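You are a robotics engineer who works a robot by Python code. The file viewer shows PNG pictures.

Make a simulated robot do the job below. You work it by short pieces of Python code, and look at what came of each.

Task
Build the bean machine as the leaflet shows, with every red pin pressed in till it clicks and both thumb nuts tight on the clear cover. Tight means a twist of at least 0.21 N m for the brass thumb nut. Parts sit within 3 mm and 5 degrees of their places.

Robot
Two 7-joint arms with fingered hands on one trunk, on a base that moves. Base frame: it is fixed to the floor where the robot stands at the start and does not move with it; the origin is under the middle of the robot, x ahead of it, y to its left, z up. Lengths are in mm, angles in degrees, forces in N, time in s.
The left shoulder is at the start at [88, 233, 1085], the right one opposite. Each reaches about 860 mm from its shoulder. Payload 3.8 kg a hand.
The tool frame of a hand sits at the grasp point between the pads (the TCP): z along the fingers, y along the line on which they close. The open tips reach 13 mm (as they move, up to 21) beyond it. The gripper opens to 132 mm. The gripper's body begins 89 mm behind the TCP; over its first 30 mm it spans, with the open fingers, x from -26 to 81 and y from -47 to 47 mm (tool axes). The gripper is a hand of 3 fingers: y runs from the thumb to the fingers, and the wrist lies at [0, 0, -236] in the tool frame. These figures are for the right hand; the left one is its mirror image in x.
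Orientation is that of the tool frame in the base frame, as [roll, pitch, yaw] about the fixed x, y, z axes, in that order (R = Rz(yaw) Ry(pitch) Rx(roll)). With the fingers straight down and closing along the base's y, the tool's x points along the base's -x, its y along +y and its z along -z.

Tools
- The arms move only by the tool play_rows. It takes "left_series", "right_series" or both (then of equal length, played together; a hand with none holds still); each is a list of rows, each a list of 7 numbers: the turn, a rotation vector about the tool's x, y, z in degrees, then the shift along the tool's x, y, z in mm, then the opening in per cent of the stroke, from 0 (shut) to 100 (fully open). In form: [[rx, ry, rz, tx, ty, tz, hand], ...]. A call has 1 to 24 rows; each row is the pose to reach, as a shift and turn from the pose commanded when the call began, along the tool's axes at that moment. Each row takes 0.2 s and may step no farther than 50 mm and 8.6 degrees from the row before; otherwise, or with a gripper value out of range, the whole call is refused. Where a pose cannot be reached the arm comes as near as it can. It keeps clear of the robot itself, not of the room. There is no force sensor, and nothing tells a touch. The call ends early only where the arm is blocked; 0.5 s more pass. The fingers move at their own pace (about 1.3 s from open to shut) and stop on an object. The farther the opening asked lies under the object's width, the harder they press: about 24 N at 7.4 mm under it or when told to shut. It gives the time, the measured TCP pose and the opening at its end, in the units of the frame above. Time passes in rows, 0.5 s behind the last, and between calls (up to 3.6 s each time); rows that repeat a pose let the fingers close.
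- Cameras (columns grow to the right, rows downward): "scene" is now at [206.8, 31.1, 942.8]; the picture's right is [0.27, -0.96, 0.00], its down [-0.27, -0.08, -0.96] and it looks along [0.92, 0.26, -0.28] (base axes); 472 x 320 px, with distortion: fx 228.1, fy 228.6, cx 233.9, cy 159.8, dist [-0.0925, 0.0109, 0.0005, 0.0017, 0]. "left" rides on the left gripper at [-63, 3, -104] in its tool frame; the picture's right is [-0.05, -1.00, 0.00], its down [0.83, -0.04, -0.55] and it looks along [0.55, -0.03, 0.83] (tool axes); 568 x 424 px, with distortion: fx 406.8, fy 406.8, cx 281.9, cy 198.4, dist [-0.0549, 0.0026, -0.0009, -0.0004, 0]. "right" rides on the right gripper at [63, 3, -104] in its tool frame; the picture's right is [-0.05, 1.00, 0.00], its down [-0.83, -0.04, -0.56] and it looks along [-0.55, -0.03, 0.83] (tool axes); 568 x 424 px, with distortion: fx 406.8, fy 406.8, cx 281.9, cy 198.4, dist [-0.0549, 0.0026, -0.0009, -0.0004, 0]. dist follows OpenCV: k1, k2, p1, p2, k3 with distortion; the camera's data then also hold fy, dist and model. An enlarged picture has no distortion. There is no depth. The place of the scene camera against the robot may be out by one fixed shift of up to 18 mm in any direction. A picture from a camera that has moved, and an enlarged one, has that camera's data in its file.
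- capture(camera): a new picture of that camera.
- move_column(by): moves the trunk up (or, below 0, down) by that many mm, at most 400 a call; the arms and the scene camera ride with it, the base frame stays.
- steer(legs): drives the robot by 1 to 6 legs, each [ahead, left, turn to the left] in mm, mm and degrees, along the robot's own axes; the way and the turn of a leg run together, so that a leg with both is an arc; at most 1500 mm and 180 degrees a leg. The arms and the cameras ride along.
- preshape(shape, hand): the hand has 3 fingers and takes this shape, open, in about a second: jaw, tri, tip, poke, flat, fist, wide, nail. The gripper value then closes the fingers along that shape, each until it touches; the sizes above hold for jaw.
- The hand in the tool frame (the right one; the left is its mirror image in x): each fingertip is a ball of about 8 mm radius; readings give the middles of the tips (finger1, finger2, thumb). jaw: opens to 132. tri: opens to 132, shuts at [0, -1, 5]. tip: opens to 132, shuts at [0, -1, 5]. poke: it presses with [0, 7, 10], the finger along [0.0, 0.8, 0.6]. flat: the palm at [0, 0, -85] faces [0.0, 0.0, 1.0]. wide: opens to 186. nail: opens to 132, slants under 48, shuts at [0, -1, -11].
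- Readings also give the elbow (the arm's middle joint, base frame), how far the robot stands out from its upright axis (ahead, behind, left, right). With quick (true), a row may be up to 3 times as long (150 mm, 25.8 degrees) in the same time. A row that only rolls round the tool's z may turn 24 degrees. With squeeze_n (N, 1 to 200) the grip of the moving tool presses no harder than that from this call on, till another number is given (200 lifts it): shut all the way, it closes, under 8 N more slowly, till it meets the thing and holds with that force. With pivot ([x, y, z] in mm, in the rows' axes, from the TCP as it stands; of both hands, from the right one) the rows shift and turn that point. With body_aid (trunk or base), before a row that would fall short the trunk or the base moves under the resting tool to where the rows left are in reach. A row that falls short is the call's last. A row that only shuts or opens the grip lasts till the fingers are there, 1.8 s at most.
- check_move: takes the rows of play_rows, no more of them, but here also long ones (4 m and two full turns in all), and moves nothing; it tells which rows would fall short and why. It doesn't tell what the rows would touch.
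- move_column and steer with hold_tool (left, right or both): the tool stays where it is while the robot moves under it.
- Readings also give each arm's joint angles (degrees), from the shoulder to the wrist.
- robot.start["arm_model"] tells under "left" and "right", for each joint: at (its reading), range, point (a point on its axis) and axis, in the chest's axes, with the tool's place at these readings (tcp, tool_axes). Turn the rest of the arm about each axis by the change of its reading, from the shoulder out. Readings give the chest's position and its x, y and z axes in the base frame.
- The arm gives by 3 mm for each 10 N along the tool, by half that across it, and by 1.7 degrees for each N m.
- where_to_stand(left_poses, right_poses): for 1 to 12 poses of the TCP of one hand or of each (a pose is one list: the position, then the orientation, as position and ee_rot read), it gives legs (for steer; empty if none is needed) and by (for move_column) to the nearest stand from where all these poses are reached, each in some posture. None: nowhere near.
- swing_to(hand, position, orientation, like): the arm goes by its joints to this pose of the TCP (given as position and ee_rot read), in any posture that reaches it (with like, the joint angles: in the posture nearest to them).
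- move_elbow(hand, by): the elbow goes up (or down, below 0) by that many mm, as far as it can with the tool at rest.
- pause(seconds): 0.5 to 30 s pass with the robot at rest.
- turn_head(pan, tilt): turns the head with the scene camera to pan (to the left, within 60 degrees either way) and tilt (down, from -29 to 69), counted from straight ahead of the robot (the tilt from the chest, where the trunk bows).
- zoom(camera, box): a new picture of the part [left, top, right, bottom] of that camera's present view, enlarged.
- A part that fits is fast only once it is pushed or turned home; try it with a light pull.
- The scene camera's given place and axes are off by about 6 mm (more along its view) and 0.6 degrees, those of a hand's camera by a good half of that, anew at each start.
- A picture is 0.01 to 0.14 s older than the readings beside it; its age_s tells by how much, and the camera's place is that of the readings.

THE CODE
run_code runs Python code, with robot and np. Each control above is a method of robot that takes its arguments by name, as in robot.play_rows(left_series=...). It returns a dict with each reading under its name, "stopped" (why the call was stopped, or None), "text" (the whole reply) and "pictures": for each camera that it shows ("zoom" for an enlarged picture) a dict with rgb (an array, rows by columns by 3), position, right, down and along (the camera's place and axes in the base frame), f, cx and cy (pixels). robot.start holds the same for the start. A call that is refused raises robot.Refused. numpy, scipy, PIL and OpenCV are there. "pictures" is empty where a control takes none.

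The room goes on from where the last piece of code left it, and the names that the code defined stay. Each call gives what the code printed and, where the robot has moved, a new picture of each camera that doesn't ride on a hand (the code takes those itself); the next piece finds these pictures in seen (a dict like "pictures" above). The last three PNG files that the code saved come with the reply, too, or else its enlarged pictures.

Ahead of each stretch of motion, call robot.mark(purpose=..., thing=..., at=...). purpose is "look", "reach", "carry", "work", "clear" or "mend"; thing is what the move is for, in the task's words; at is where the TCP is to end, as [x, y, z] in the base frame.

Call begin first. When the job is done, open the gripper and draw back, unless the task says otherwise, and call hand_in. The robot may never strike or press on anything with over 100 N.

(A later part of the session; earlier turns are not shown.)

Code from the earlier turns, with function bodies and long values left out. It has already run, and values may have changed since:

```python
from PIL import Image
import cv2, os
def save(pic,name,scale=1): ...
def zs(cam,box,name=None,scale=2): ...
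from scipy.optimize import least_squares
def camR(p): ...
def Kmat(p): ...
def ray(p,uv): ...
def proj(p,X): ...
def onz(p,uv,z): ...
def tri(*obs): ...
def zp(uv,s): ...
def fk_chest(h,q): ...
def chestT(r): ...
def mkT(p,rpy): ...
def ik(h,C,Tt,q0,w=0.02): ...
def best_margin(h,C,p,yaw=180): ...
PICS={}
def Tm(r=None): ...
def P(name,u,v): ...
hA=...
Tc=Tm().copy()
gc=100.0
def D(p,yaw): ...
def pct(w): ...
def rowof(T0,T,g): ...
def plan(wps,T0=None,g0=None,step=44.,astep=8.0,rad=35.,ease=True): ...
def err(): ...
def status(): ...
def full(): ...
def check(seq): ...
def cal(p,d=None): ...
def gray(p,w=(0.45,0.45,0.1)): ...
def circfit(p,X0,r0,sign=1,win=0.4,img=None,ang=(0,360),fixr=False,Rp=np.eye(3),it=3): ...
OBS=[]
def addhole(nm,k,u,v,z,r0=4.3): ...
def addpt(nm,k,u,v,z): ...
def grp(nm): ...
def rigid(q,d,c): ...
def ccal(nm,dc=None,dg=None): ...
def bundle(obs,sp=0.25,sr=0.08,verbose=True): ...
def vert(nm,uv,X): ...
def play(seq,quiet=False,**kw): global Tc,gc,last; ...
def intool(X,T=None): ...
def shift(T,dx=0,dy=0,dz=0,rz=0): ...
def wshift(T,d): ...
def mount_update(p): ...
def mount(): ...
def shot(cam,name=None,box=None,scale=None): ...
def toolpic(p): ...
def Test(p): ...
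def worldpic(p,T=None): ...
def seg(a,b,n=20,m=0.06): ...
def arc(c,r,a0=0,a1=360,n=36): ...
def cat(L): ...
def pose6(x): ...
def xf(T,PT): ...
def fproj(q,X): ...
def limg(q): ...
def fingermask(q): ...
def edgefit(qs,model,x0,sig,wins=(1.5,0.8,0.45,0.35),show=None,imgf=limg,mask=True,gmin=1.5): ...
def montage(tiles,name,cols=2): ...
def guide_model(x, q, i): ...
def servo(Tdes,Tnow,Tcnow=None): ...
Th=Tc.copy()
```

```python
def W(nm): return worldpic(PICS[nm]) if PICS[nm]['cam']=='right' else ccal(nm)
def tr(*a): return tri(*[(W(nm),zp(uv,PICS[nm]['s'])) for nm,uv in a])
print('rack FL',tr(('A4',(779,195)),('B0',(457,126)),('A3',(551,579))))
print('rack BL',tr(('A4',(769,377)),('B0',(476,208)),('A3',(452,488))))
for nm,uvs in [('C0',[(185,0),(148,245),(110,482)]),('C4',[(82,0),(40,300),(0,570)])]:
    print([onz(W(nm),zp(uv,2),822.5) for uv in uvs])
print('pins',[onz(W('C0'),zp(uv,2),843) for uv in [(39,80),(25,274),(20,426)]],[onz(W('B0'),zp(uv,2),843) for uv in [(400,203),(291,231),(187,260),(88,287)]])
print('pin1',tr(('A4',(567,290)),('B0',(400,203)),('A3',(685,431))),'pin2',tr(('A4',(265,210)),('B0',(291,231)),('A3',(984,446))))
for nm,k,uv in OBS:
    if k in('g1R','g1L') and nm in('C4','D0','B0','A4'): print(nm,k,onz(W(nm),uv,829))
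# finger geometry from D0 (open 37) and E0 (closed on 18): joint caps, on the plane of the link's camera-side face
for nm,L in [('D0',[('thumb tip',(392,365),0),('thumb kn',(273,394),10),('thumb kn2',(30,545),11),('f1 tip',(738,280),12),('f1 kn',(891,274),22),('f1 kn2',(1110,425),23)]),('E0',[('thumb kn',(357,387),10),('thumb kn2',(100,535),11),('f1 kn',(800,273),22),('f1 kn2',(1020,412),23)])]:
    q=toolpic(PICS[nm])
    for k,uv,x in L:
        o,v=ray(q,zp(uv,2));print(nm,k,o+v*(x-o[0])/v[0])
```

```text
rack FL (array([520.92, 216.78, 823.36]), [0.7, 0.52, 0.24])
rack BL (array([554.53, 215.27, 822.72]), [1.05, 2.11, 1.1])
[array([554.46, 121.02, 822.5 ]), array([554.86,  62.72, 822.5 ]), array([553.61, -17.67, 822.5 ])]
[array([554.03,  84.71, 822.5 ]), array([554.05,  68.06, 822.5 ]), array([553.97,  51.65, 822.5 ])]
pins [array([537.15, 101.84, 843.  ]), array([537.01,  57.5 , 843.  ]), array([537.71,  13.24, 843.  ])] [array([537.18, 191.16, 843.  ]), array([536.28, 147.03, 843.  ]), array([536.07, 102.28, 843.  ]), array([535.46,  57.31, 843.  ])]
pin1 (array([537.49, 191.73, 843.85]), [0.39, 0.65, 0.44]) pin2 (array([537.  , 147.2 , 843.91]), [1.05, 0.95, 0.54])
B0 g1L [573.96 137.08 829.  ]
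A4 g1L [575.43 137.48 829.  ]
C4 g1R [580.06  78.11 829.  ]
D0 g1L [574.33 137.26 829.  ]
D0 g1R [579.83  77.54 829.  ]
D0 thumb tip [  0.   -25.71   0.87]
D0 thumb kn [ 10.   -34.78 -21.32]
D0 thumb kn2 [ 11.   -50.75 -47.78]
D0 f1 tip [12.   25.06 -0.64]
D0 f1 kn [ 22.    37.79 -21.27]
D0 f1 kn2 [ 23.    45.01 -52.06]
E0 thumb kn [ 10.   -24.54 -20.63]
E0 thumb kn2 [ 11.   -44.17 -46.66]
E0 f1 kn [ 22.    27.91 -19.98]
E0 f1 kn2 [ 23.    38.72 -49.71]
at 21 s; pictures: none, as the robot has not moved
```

```python
Th=Tc.copy()
play([(wshift(Th,[0,-0.4,-3]),0.),(wshift(Th,[0,-0.4,-4.5]),0.)],quiet=True)
robot.mark(purpose='clear',thing='yellow guide (first), seated',at=[712,410,895])
play([(wshift(Tc,[0,0,1]),pct(30))])
shot('scene','G9',[205,112,284,165])
g1c=np.array([579.8,79.5]);g1yaw=95.2
robot.mark(purpose='reach',thing='yellow guide (second)',at=[583,80,829])
play(plan([(D([712,405,895],115),None),(D([590,95,892],97),pct(26)),(D([582.5,80,862],g1yaw),pct(24))],rad=30));full()
shot('right','H0');shot('right','H1',[150,20,380,192])
```

```text
t 22.2 pos [711.7, 410.0, 837.2] [178.1, -0.2, 115.0] w 19.1 err [-0.2  0.8  1.6] [0.13 0.09 0.2 ]
t 25.1 pos [582.1, 81.2, 862.1] [-179.9, 0.1, 95.2] w 23.1 err [-0.4  1.2  0.1] [-0.11  0.09 -0.  ]
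 tips [[11.6, 19.9, 6.2], [-12.7, 20.2, 4.8], [0.3, -21.0, 3.8]] q [95.1, 110.6, -73.0, 130.4, 99.9, -75.9, 57.9] chest [145.7, 311.1, 1076.4] base [108.6, 298.2, 19.9]
at 25 s; pictures: scene, G9.png, H0.png, H1.png
```

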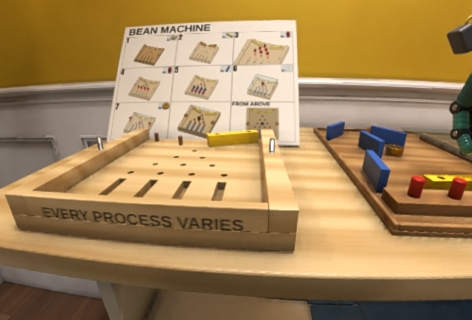

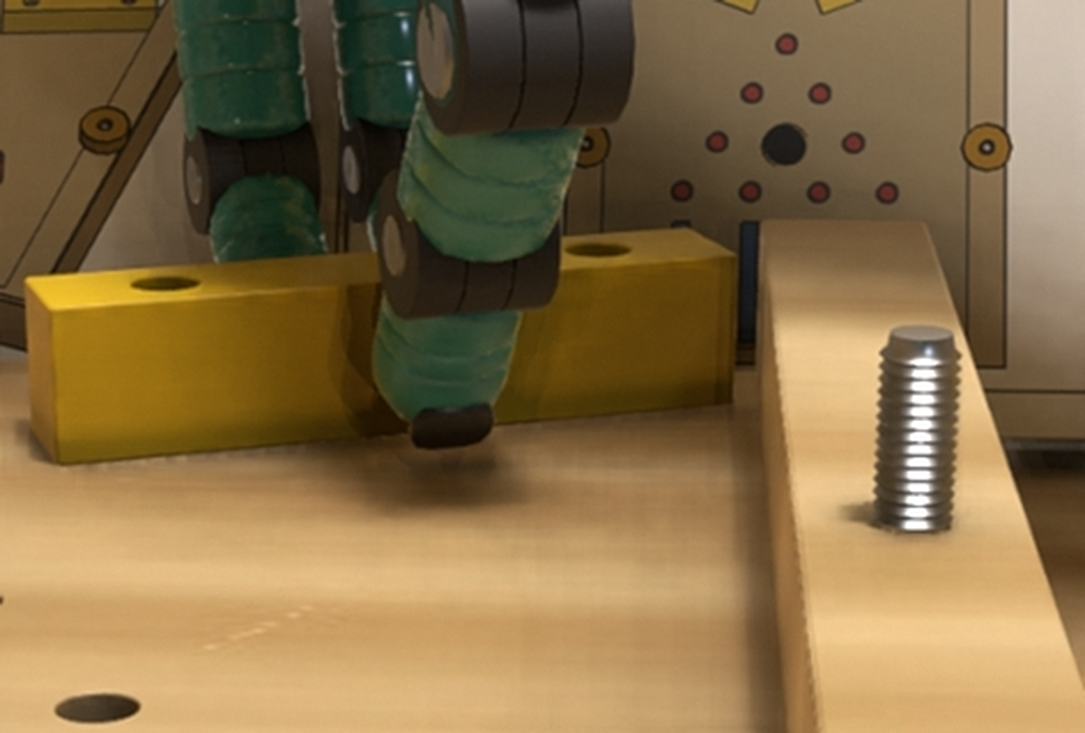

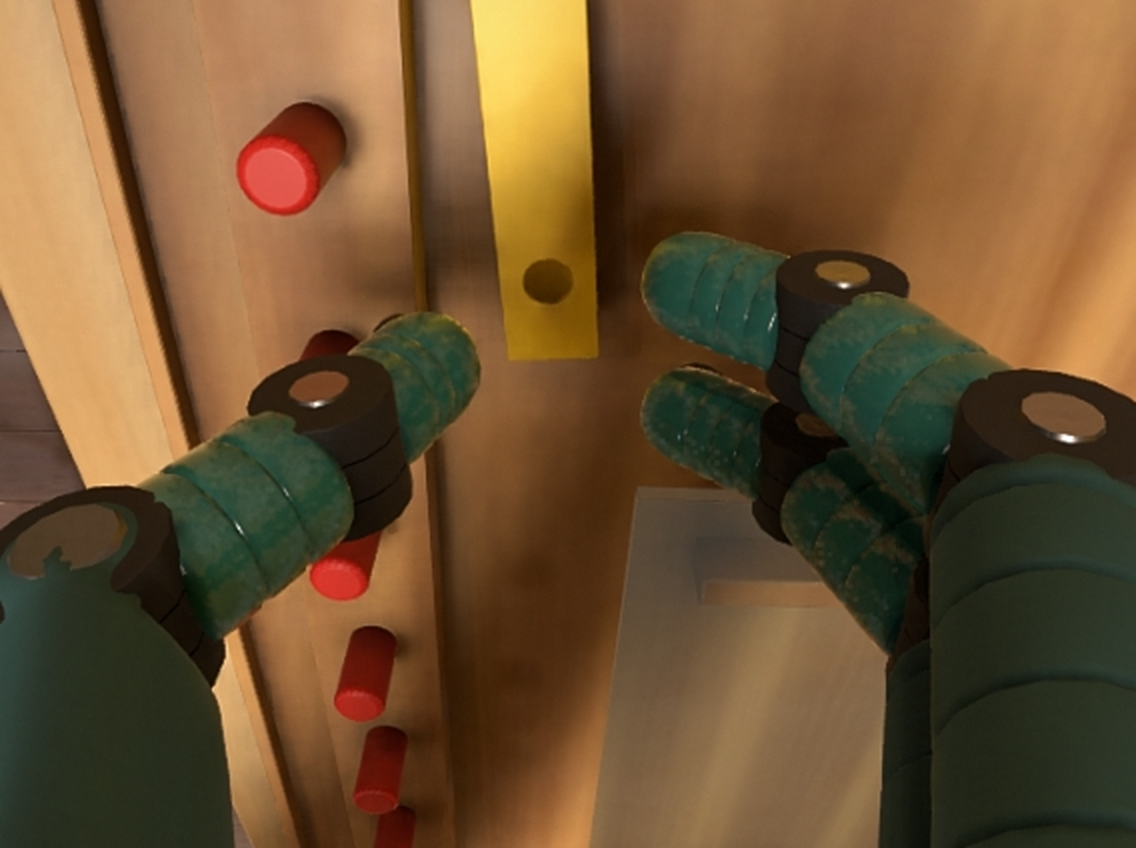

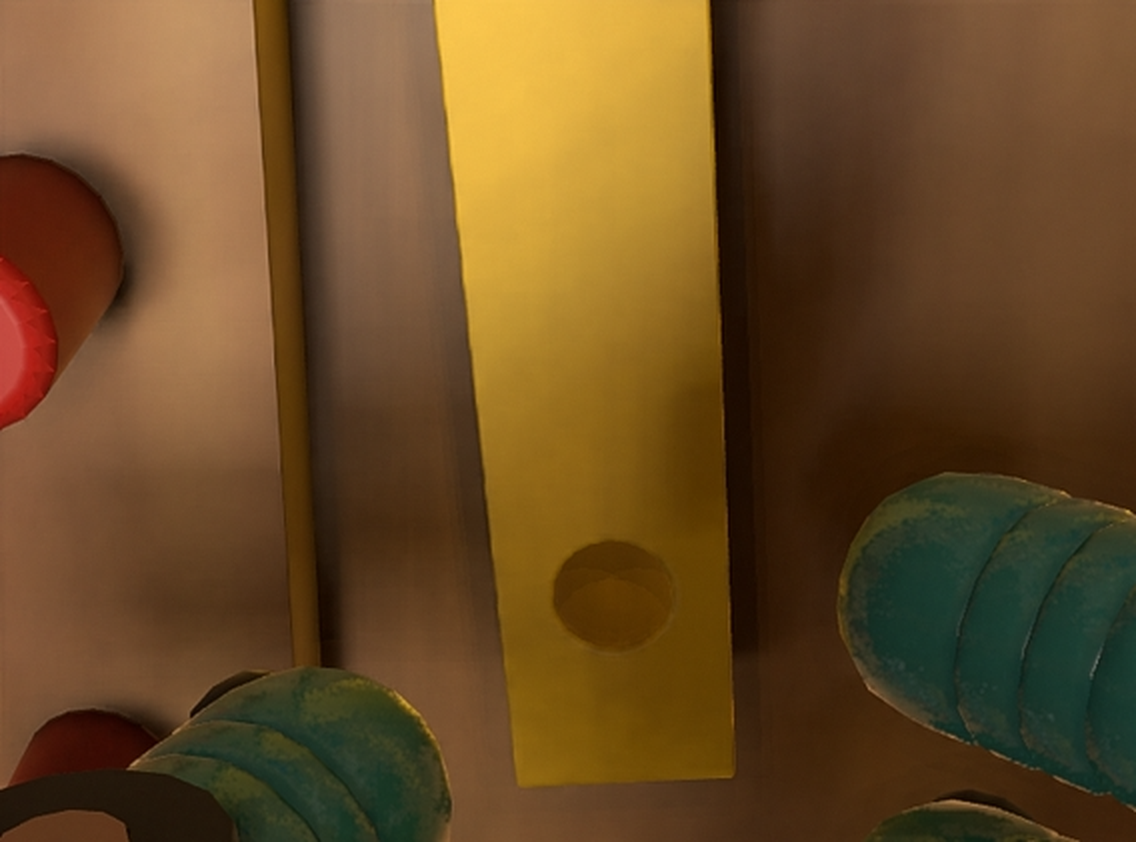

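```python
T=Test(PICS['H1']);print(T[:3,3],Tc[:3,3]);q=W('H1')
for k,uv,z in [('faceL',(437,0),829),('faceL',(495,595),829),('cornerL',(518,787),829),('faceR',(729,595),829),('cornerR',(734,777),829),('hole',(615,596),829),('rack',(254,0),823),('rack',(290,600),823)]:
    X=onz(q,zp(uv,2),z);print(k,X,intool(X,T))
q=toolpic(PICS['H0'])
for k,uv,x in [('thumb inner',(481,370),0),('f1 inner',(641,283),12),('f2 inner',(640,412),-12)]:
    o,v=ray(q,zp(uv,2));print(k,o+v*(x-o[0])/v[0])
```

```text
[582.66  80.63 861.88] [582.5  80.  862. ]
faceL [567.71 119.05 829.  ] [ 39.65 -11.38  32.85]
faceL [571.14  77.05 829.  ] [ -2.49 -11.77  32.89]
cornerL [572.89  59.96 829.  ] [-19.66 -11.58  32.91]
faceR [588.99  77.69 829.  ] [-3.46  6.06 32.88]
cornerR [590.36  61.54 829.  ] [-19.68   5.96  32.9 ]
hole [580.3  77.3 829. ] [-3.07 -2.63 32.89]
rack [554.87 117.53 823.  ] [ 39.31 -24.3   38.86]
rack [554.4  73.1 823. ] [ -4.89 -28.8   38.9 ]
thumb inner [  0.   -12.04  -1.78]
f1 inner [12.   11.6  -0.13]
f2 inner [-12.    11.64   2.76]
at 25 s; pictures: none, as the robot has not moved
```

```python
T1=shift(Tc,-2.5,1.0,0)
play([(wshift(T1,[0,0,-dz]),gc) for dz in (10,20,27,31,33)])
shot('right','H2')
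e,_=err()
if e[2]<3.5:
    play([(Tc,0.)]);full()
    shot('right','H3')
```

```text
t 26.4 pos [583.6, 78.1, 828.2] [-179.9, 0.1, 95.2] w 22.7 err [-0.1  0.5 -0.8] [-0.11  0.09 -0.  ]
t 27.5 pos [583.7, 77.9, 828.4] [-180.0, 0.1, 95.2] w 13.7 err [-0.   0.3 -0.6] [-0.1  -0.01 -0.  ]
 tips [[12.3, 13.6, 5.0], [-12.1, 15.2, 5.4], [0.2, -14.0, 3.8]] q [90.9, 108.9, -75.4, 130.2, 95.2, -71.0, 58.7] chest [145.7, 311.0, 1076.4] base [108.6, 298.2, 19.9]
at 28 s; pictures: scene, H2.png, H3.png
```

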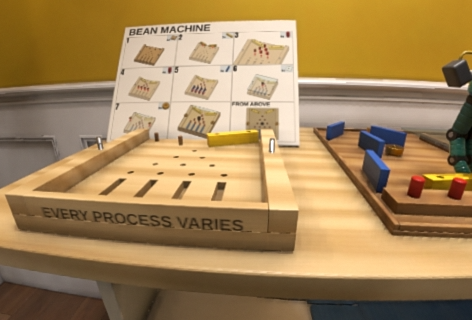

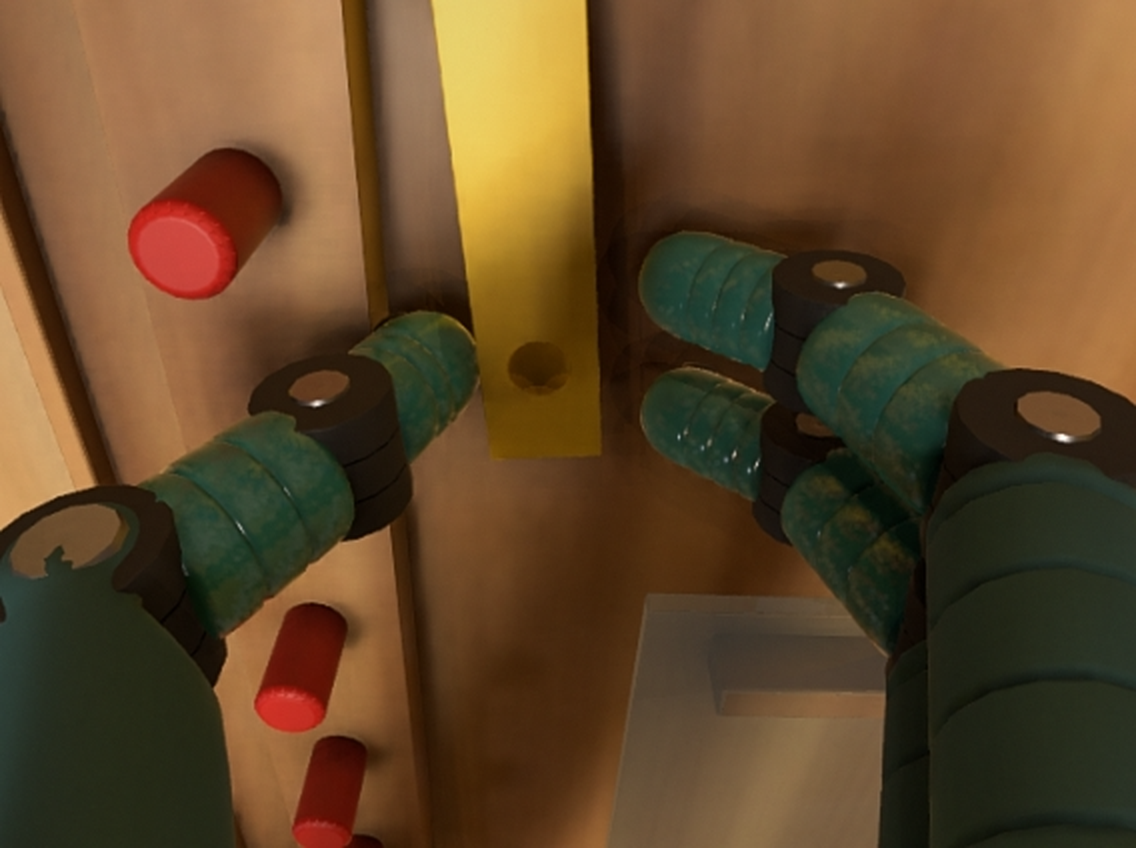

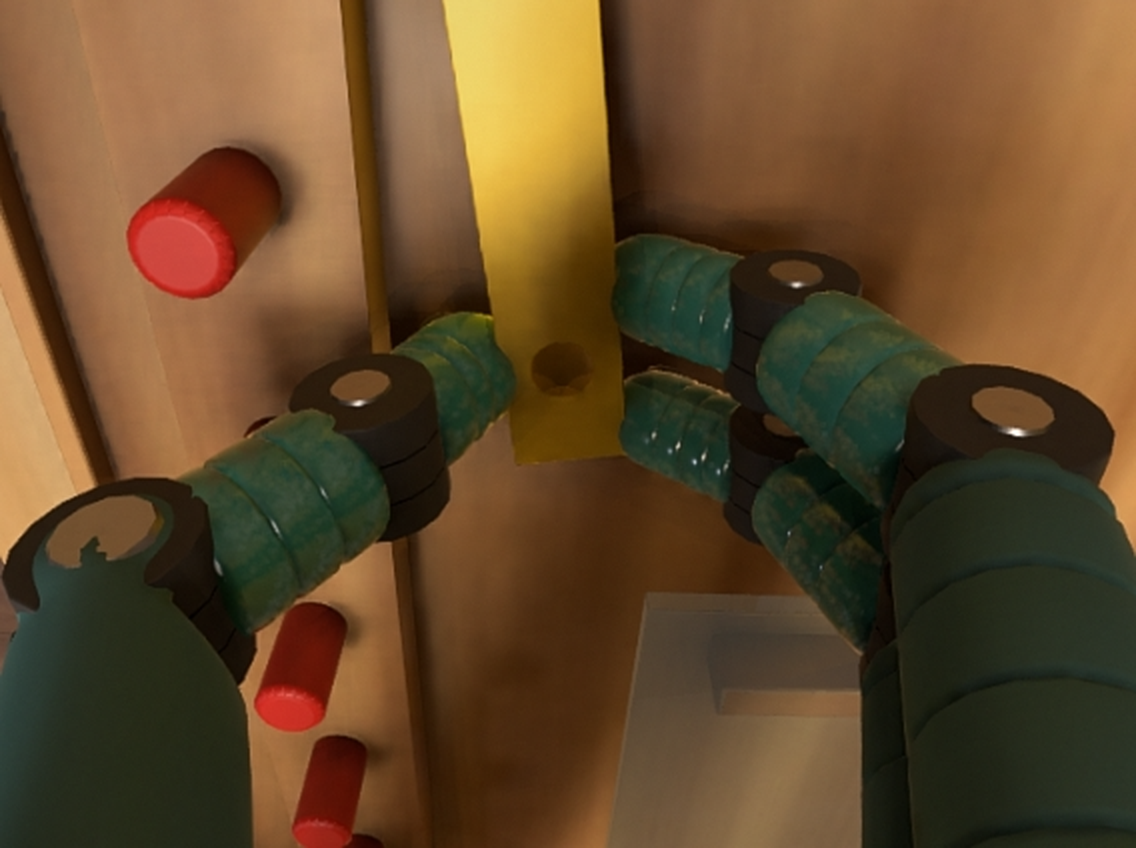

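```python
shot('right','H4',[200,110,380,245]);shot('right','H5',[190,0,370,135])
def guide_model2(x,q,i):
    L,W_,H,r=x[6:10]
    E=[seg((-L,-W_,0),(L,-W_,0),60),seg((-L,W_,0),(L,W_,0),60),seg((-L,-W_,0),(-L,W_,0),20),arc((-30,0,0),r)]
    return xf(pose6(x),cat(E))
qs=[toolpic(PICS[n]) for n in('H4','H5')]
xg2,sd,inf=edgefit(qs,guide_model2,[30,-0.5,-0.6,-6,0,-1,46.85,8.92,20.4,4.55],[3,3,3,8,3,3,0,0,0,0],show='fit')
print(xg2,sd,inf)
```

```text
[29.36 -1.27 -1.76  1.59  0.04 -2.14 46.85  8.92 20.4   4.55] [0.17 0.03 0.25 0.77 0.29 0.07 0.   0.   0.   0.  ] (126, 0.03)
at 28 s; pictures: H4.png, H5.png, fit.png
```

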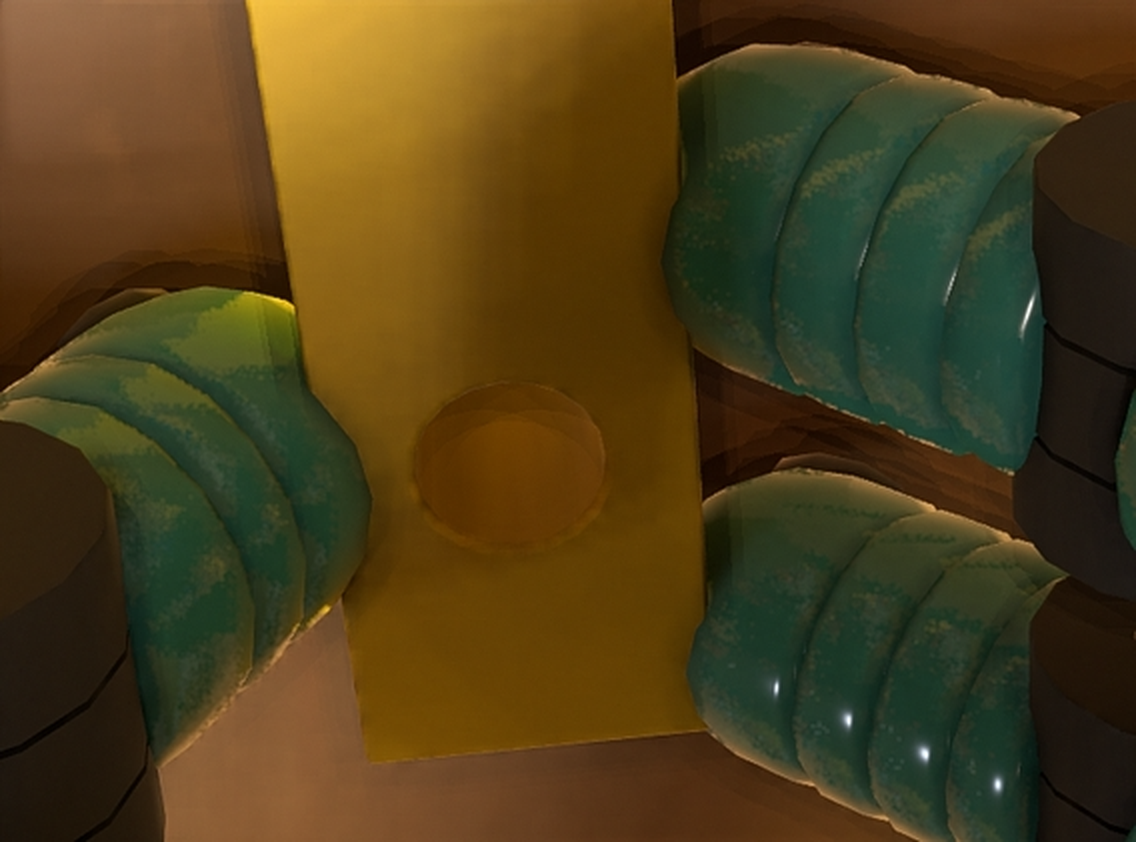

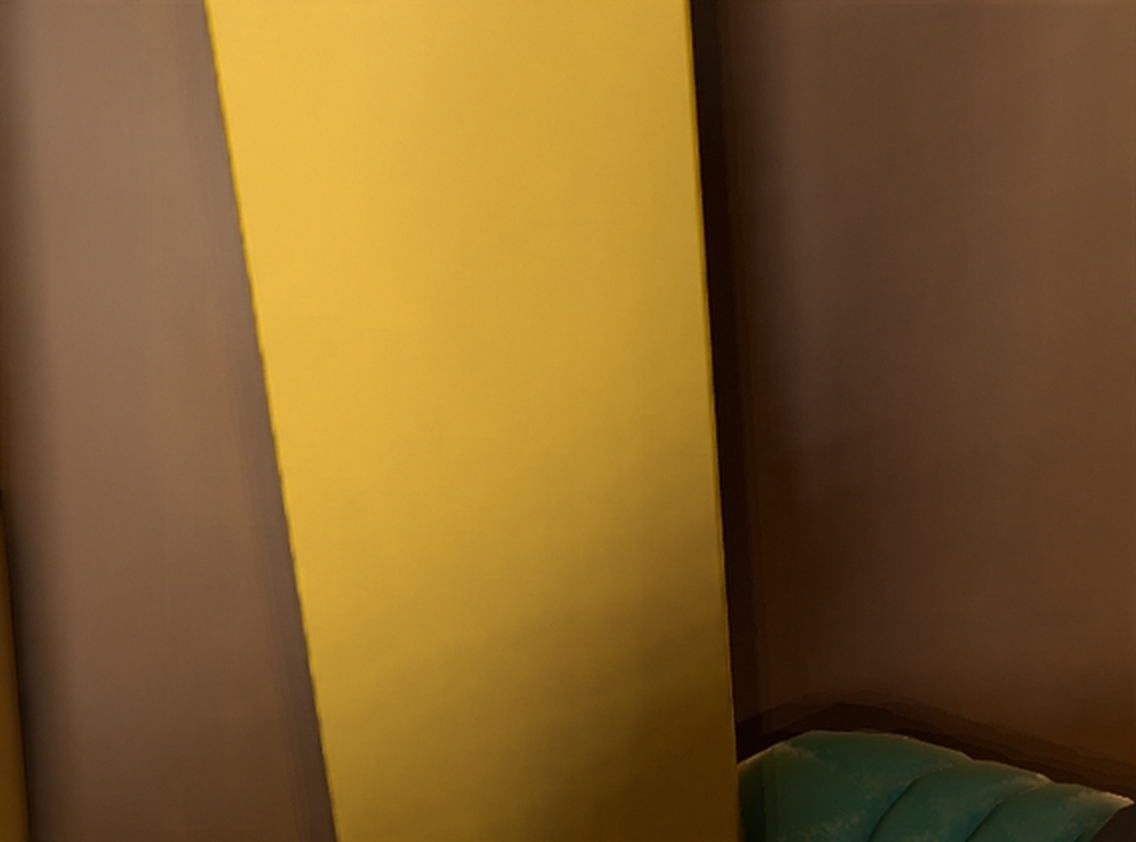

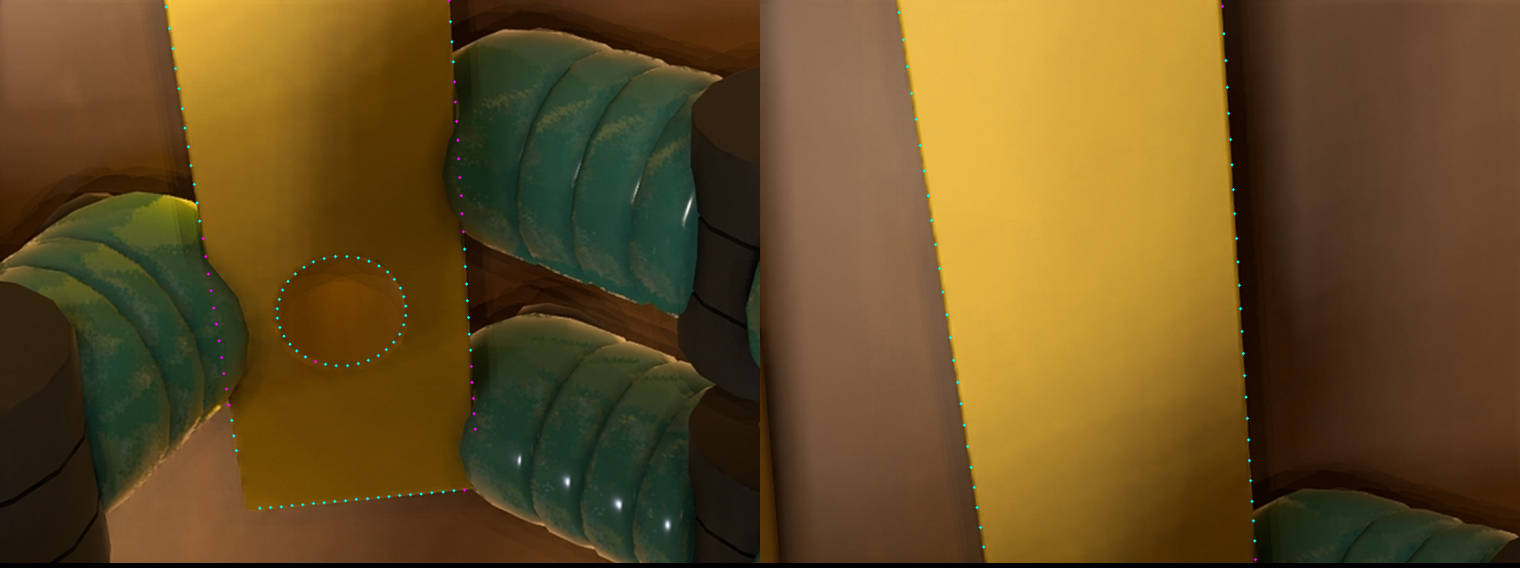

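```python
qA=W('A1');Z0=821.6
HP={k:onz(qA,uv,Z0) for nm,k,uv in OBS if nm=='A1' and k[0]=='h'}
hidx={'h0':(2,0),'h1R':(1,-.5),'h1L':(1,.5),'h2R':(0,-1),'h2M':(0,0),'h2L':(0,1),'h3R':(-1,-1.5),'h3MR':(-1,-.5),'h3ML':(-1,.5),'h3L':(-1,1.5)}
def R2(a): a=np.radians(a);return np.array([[np.cos(a),-np.sin(a)],[np.sin(a),np.cos(a)]])
s=least_squares(lambda x:np.concatenate([x[:2]+R2(x[2])@(np.array(hidx[k])*x[3:5])-HP[k][:2] for k in hidx]),[600,467,3,32,42]);print(s.x,abs(s.fun).max())
BX=s.x.copy()
tob=lambda X:R2(-BX[2])@(np.array(X)[:2]-BX[:2])
for k,z in [('dwRo',838),('dwRi',838),('dwLi',838),('dwLo',838),('stR',863.3),('stL',863.3),('s0a',Z0),('s0b',Z0),('s3a',Z0),('s3b',Z0)]:
    print(k,tob(onz(qA,zp(hA[k][0],2),z)))
qR=W('R1') if 'T' in PICS['R1'] else None
robot.mark(purpose='carry',thing='yellow guide onto the left pair of dowels',at=[694,504,841])
play([(wshift(Tc,[0.5,0,dz]),0.) for dz in (4,12,24)])
shot('right','I0')
```

```text
[598.6  466.07   2.88  31.81  41.86] 0.10308545902216792
dwRo [120.24 -89.56]
dwRi [ 97.22 -34.28]
dwLi [97.31 33.58]
dwLo [119.48  88.68]
stR [  -2.82 -122.65]
stL [ -3.19 122.3 ]
s0a [-50.88 -67.93]
s0b [-51.5  -57.14]
s3a [-51.24  57.68]
s3b [-51.33  68.33]
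t 28.6 pos [583.0, 79.2, 852.9] [-180.0, 0.1, 95.2] w 13.6 err [-1.2  1.6 -0.1] [-0.1  -0.01 -0.  ]
at 29 s; pictures: scene, I0.png
```

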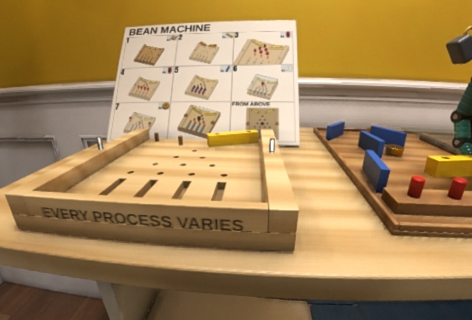

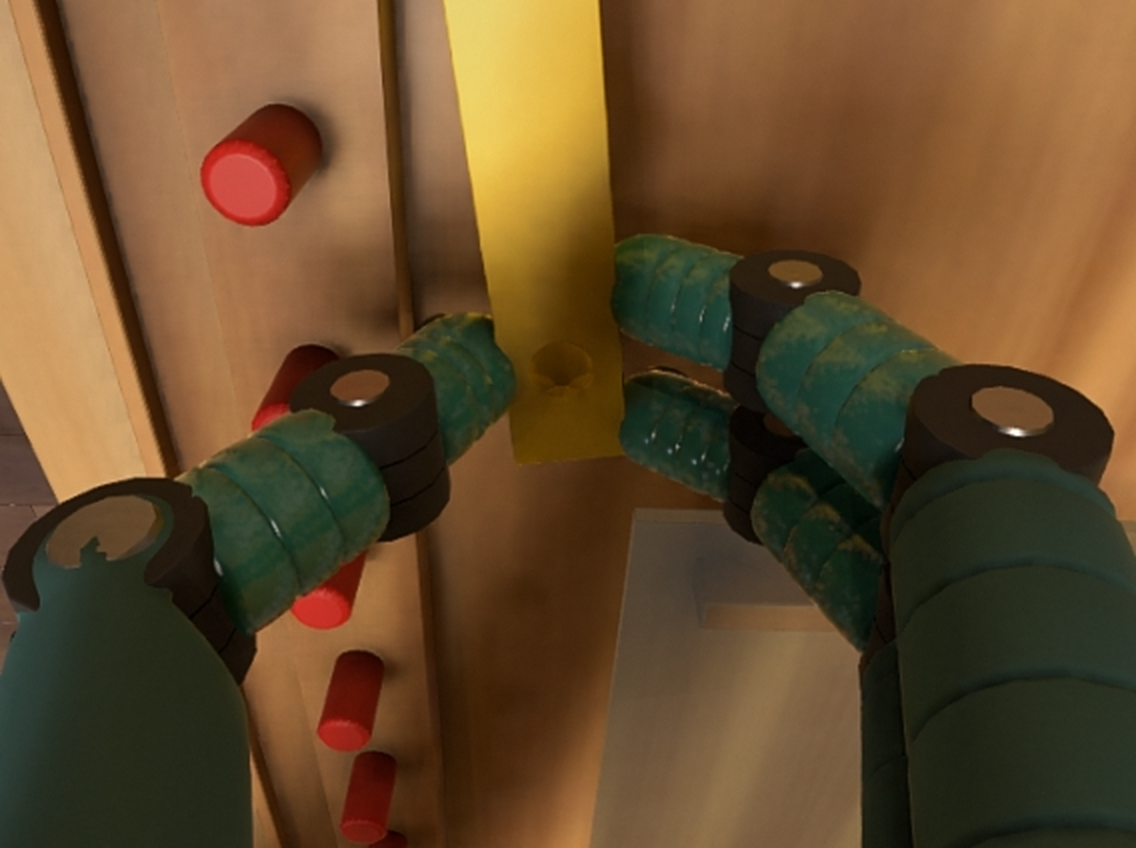

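```python
Gd0=D([693.6,504.6,895],70.7+2.1)
Tg=shift(Gd0,0,25,0)
play(plan([(wshift(Tc,[8,15,45]),None),(Tg,None)],rad=40));full()
shot('right','J0')
shot('scene','J1',[120,75,270,177])
```

```text
t 31.5 pos [715.2, 499.7, 896.9] [-179.8, 0.1, 72.8] w 13.6 err [-2.3  2.5  1.9] [-0.04  0.22 -0.  ]
 tips [[12.3, 13.6, 5.0], [-12.1, 15.2, 5.4], [0.2, -14.0, 3.8]] q [120.6, 26.7, -75.4, 45.2, 93.9, -93.7, 81.9] chest [146.4, 311.0, 1073.4] base [108.6, 298.2, 19.9]
at 31 s; pictures: scene, J0.png, J1.png
```

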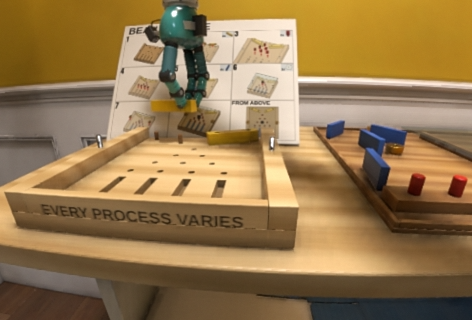

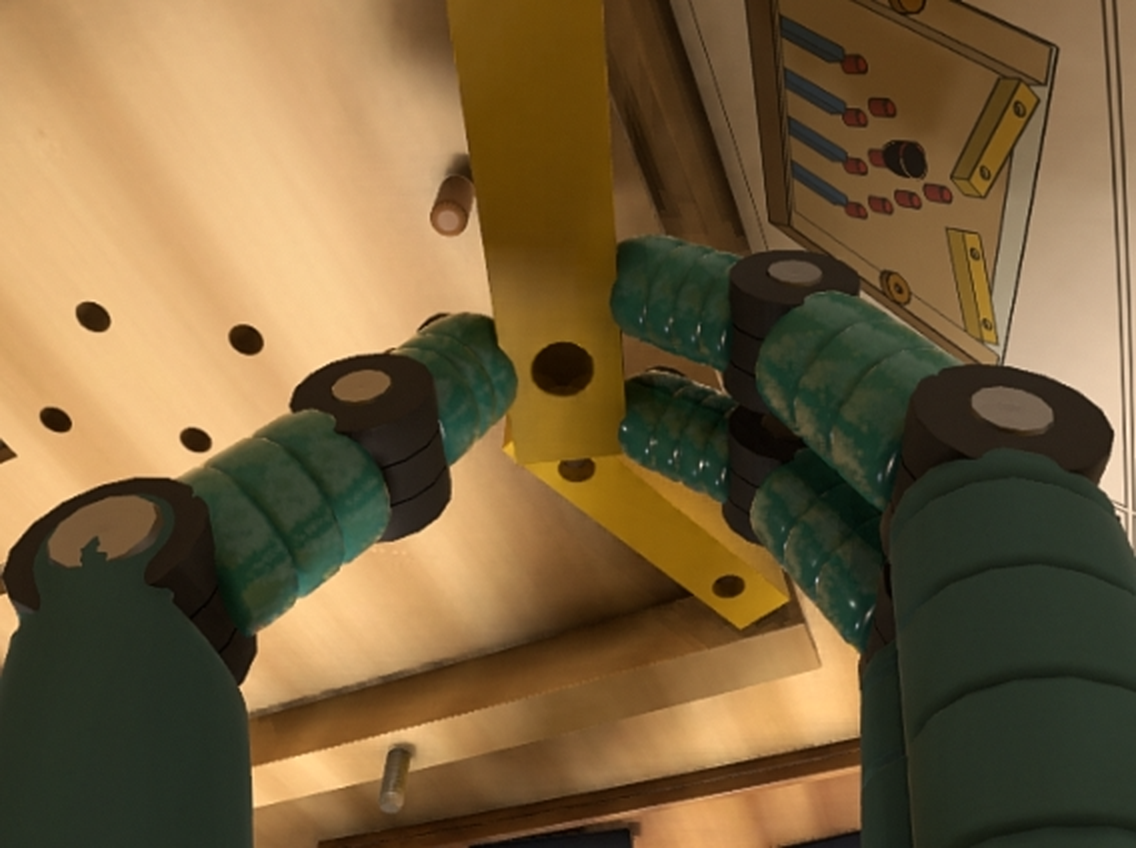

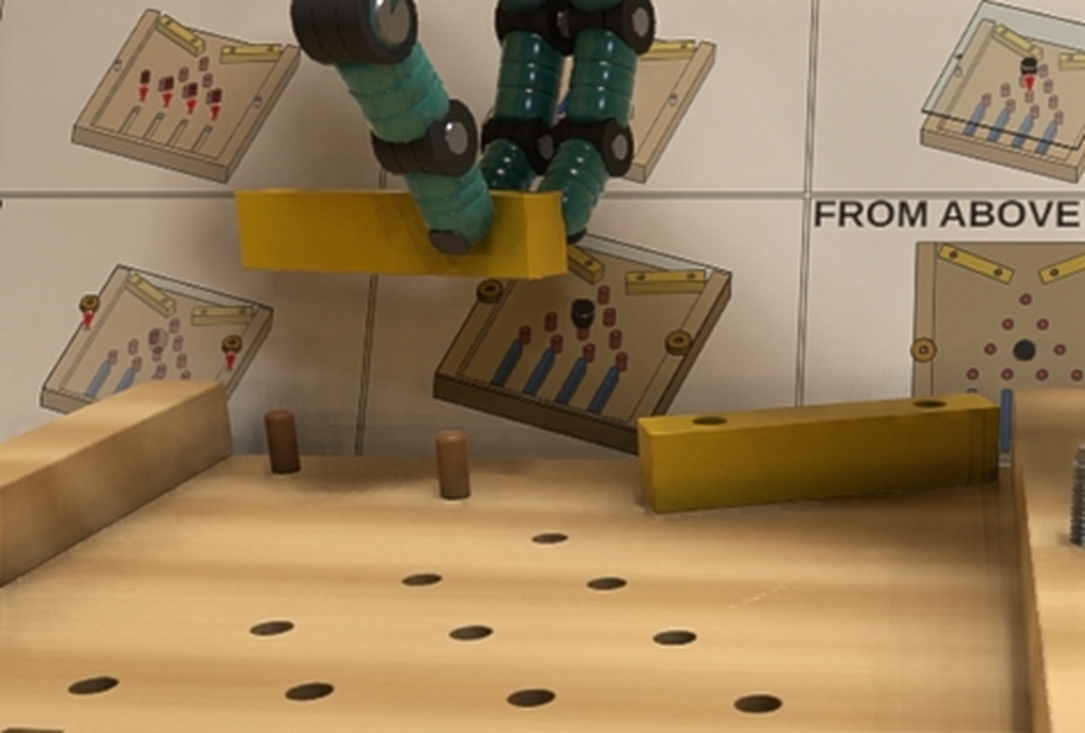

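```python
HB={k:np.array([v[0]*32.,v[1]*42.,0]) for k,v in hidx.items()}
def board_model(keys,r=4.33):
    base=cat([arc(HB[k],r,n=24) for k in keys])
    return lambda x,q,i: xf(pose6(x),base)
shot('right','J2',[0,130,150,242]);shot('right','J3',[180,50,300,140]);shot('right','J4',[200,110,380,245]);shot('right','J5',[190,0,370,135])
q=W('J0');print(Test(PICS['J0'])[:3,3])
for uv in [(93,316),(246,340),(55,419),(196,439)]: print(onz(q,zp(uv,2),821))
BW=np.array([598.8,466.2,821.,0,0,2.88])
xb,sd,inf=edgefit([W('J2'),W('J0')],board_model(['h2L','h1L','h3ML','h2M']),BW,[3,3,3,.15,.15,.5],wins=(3,1.5,.8,.4),show='fitb');print(xb,sd,inf)
xg2,sd,inf=edgefit([toolpic(PICS[n]) for n in('J4','J5')],guide_model2,xg2,[3,3,3,5,3,3,0,0,0,0],show='fit');print(xg2,sd,inf)
Image.open('J3.png').save('J3b.png')
```

```text
[716.18 499.02 896.22]
[593.6  509.31 821.  ]
[626.67 489.59 821.  ]
[562.54 486.72 821.  ]
[596.04 467.29 821.  ]
[596.54 467.37 821.97   0.11  -0.04   2.92] [0.2  0.09 0.24 0.1  0.1  0.06] (192, 0.055)
[29.46 -1.02 -1.6   2.88 -0.44 -1.96 46.85  8.92 20.4   4.55] [0.15 0.03 0.26 0.77 0.26 0.07 0.   0.   0.   0.  ] (121, 0.024)
at 31 s; pictures: fitb.png, fit.png, J3b.png
```

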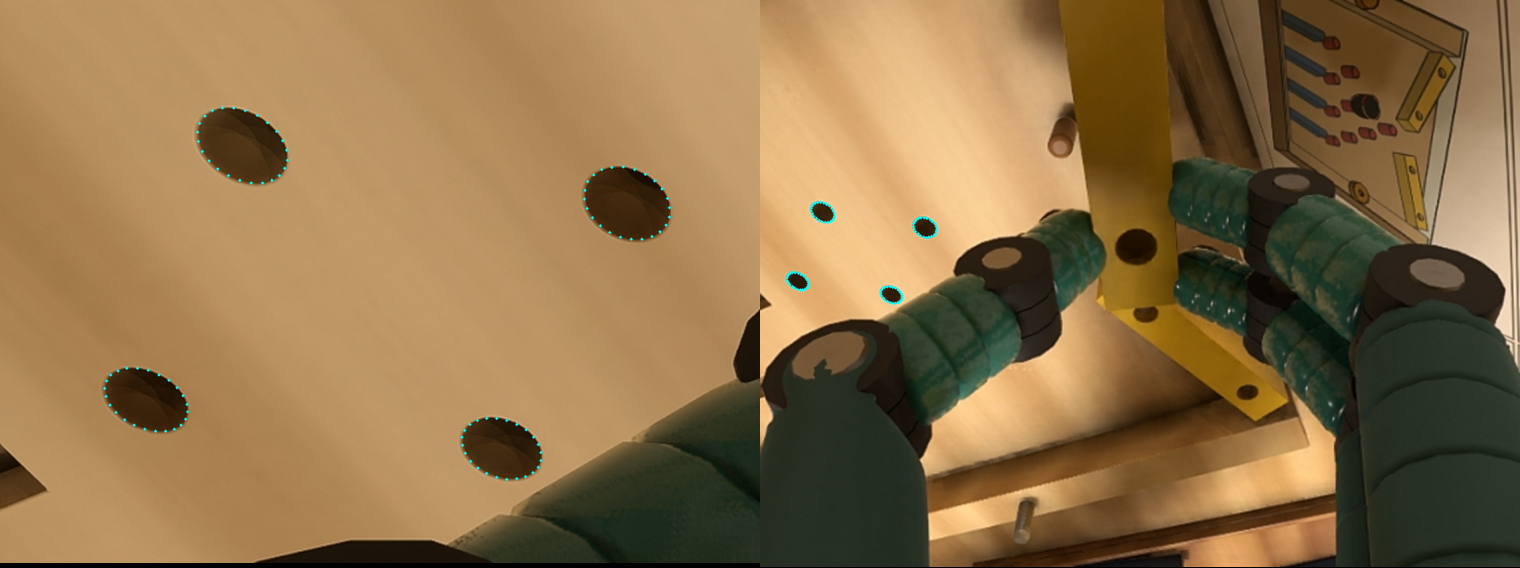

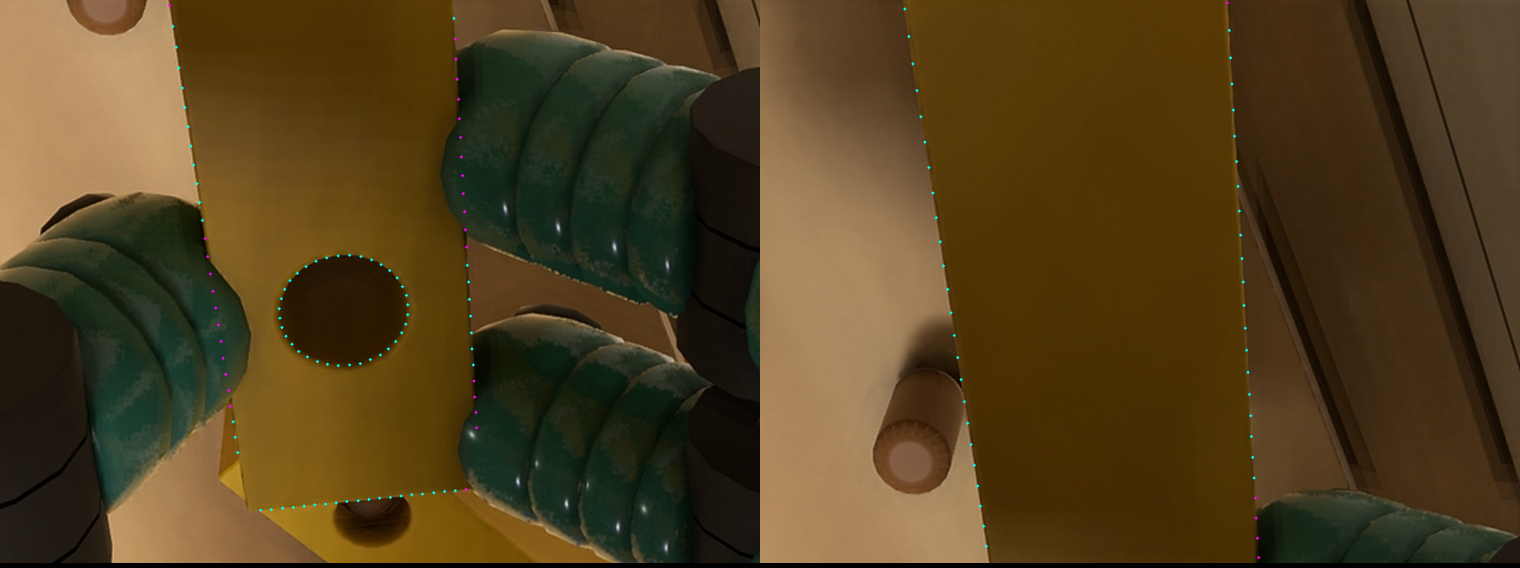

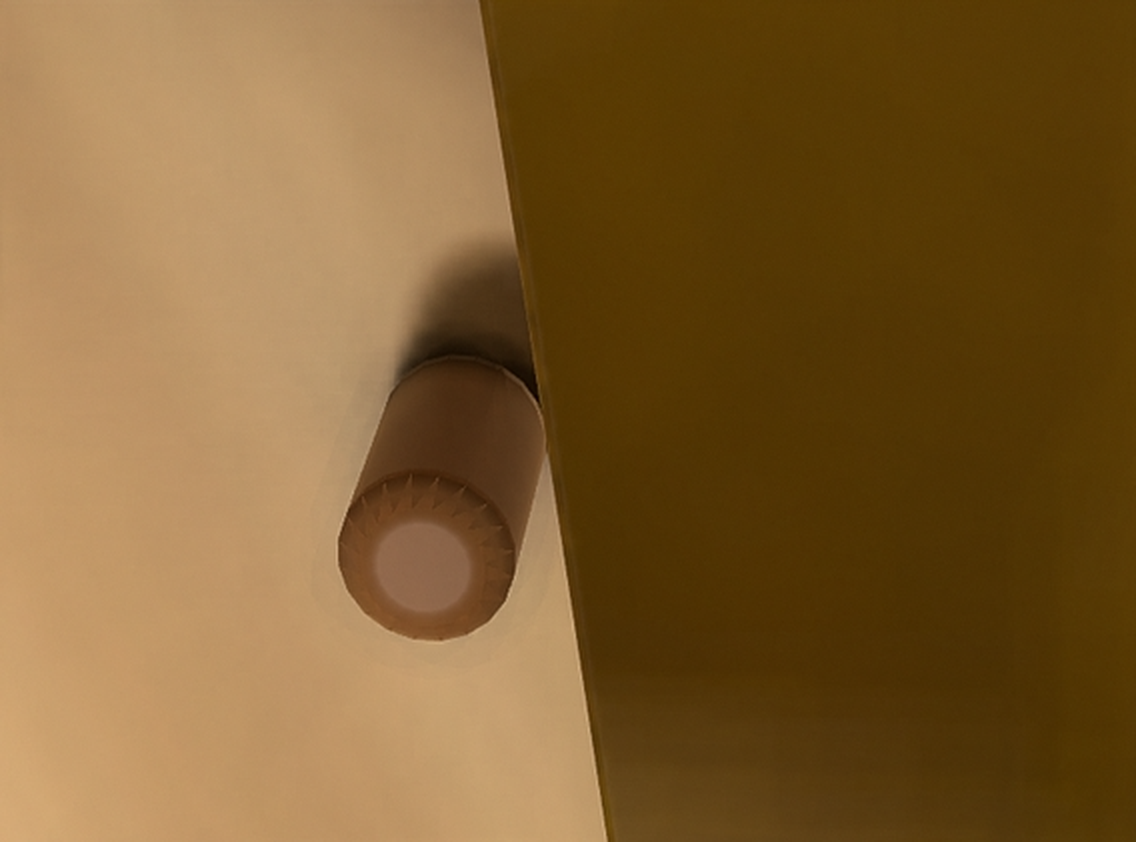

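```python
Bn=pose6(xb);q=W('J3')
base_,r_,e_=circfit(q,Bn[:3,:3]@[97.6,34,0]+Bn[:3,3],4.0,ang=(20,140),fixr=True)
inb=lambda X,B:(np.array(X)-B[:3,3])@B[:3,:3]
print('base',inb(base_,Bn),e_,[inb(onz(q,zp((423,567),2),xb[2]+h),Bn) for h in (15,16,17)])
top=onz(q,zp((423,567),2),xb[2]+16.3)
gy=xb[5]+67.8
cen=top[:2]+30*np.array([np.cos(np.radians(gy)),np.sin(np.radians(gy))])
Gd=D([cen[0],cen[1],top[2]+3+20.4],gy)
xg2[3]=2.3;xg2[4]=-0.3
Tdes=Gd@np.linalg.inv(pose6(xg2));Th=servo(Tdes,Test(PICS['J0']));print(Tdes[:3,3],Th[:3,3])
play(plan([(wshift(Th,[2,-1,14]),None),(Th,None)],step=25,rad=12))
shot('right','K0');shot('scene','K1',[140,112,219,165])
```

```text
base [99.71 35.   -0.  ] 0.16961616746427277 [array([98.15, 33.36, 14.86]), array([98.45, 33.67, 15.86]), array([98.74, 33.98, 16.86])]
[693.48 506.56 859.93] [694.78 504.75 858.71]
t 32.6 pos [694.2, 505.1, 859.0] [177.8, -0.6, 68.8] w 13.6 err [-0.6  0.4  0.3] [0.2  0.23 0.09]
at 33 s; pictures: scene, K0.png, K1.png
```

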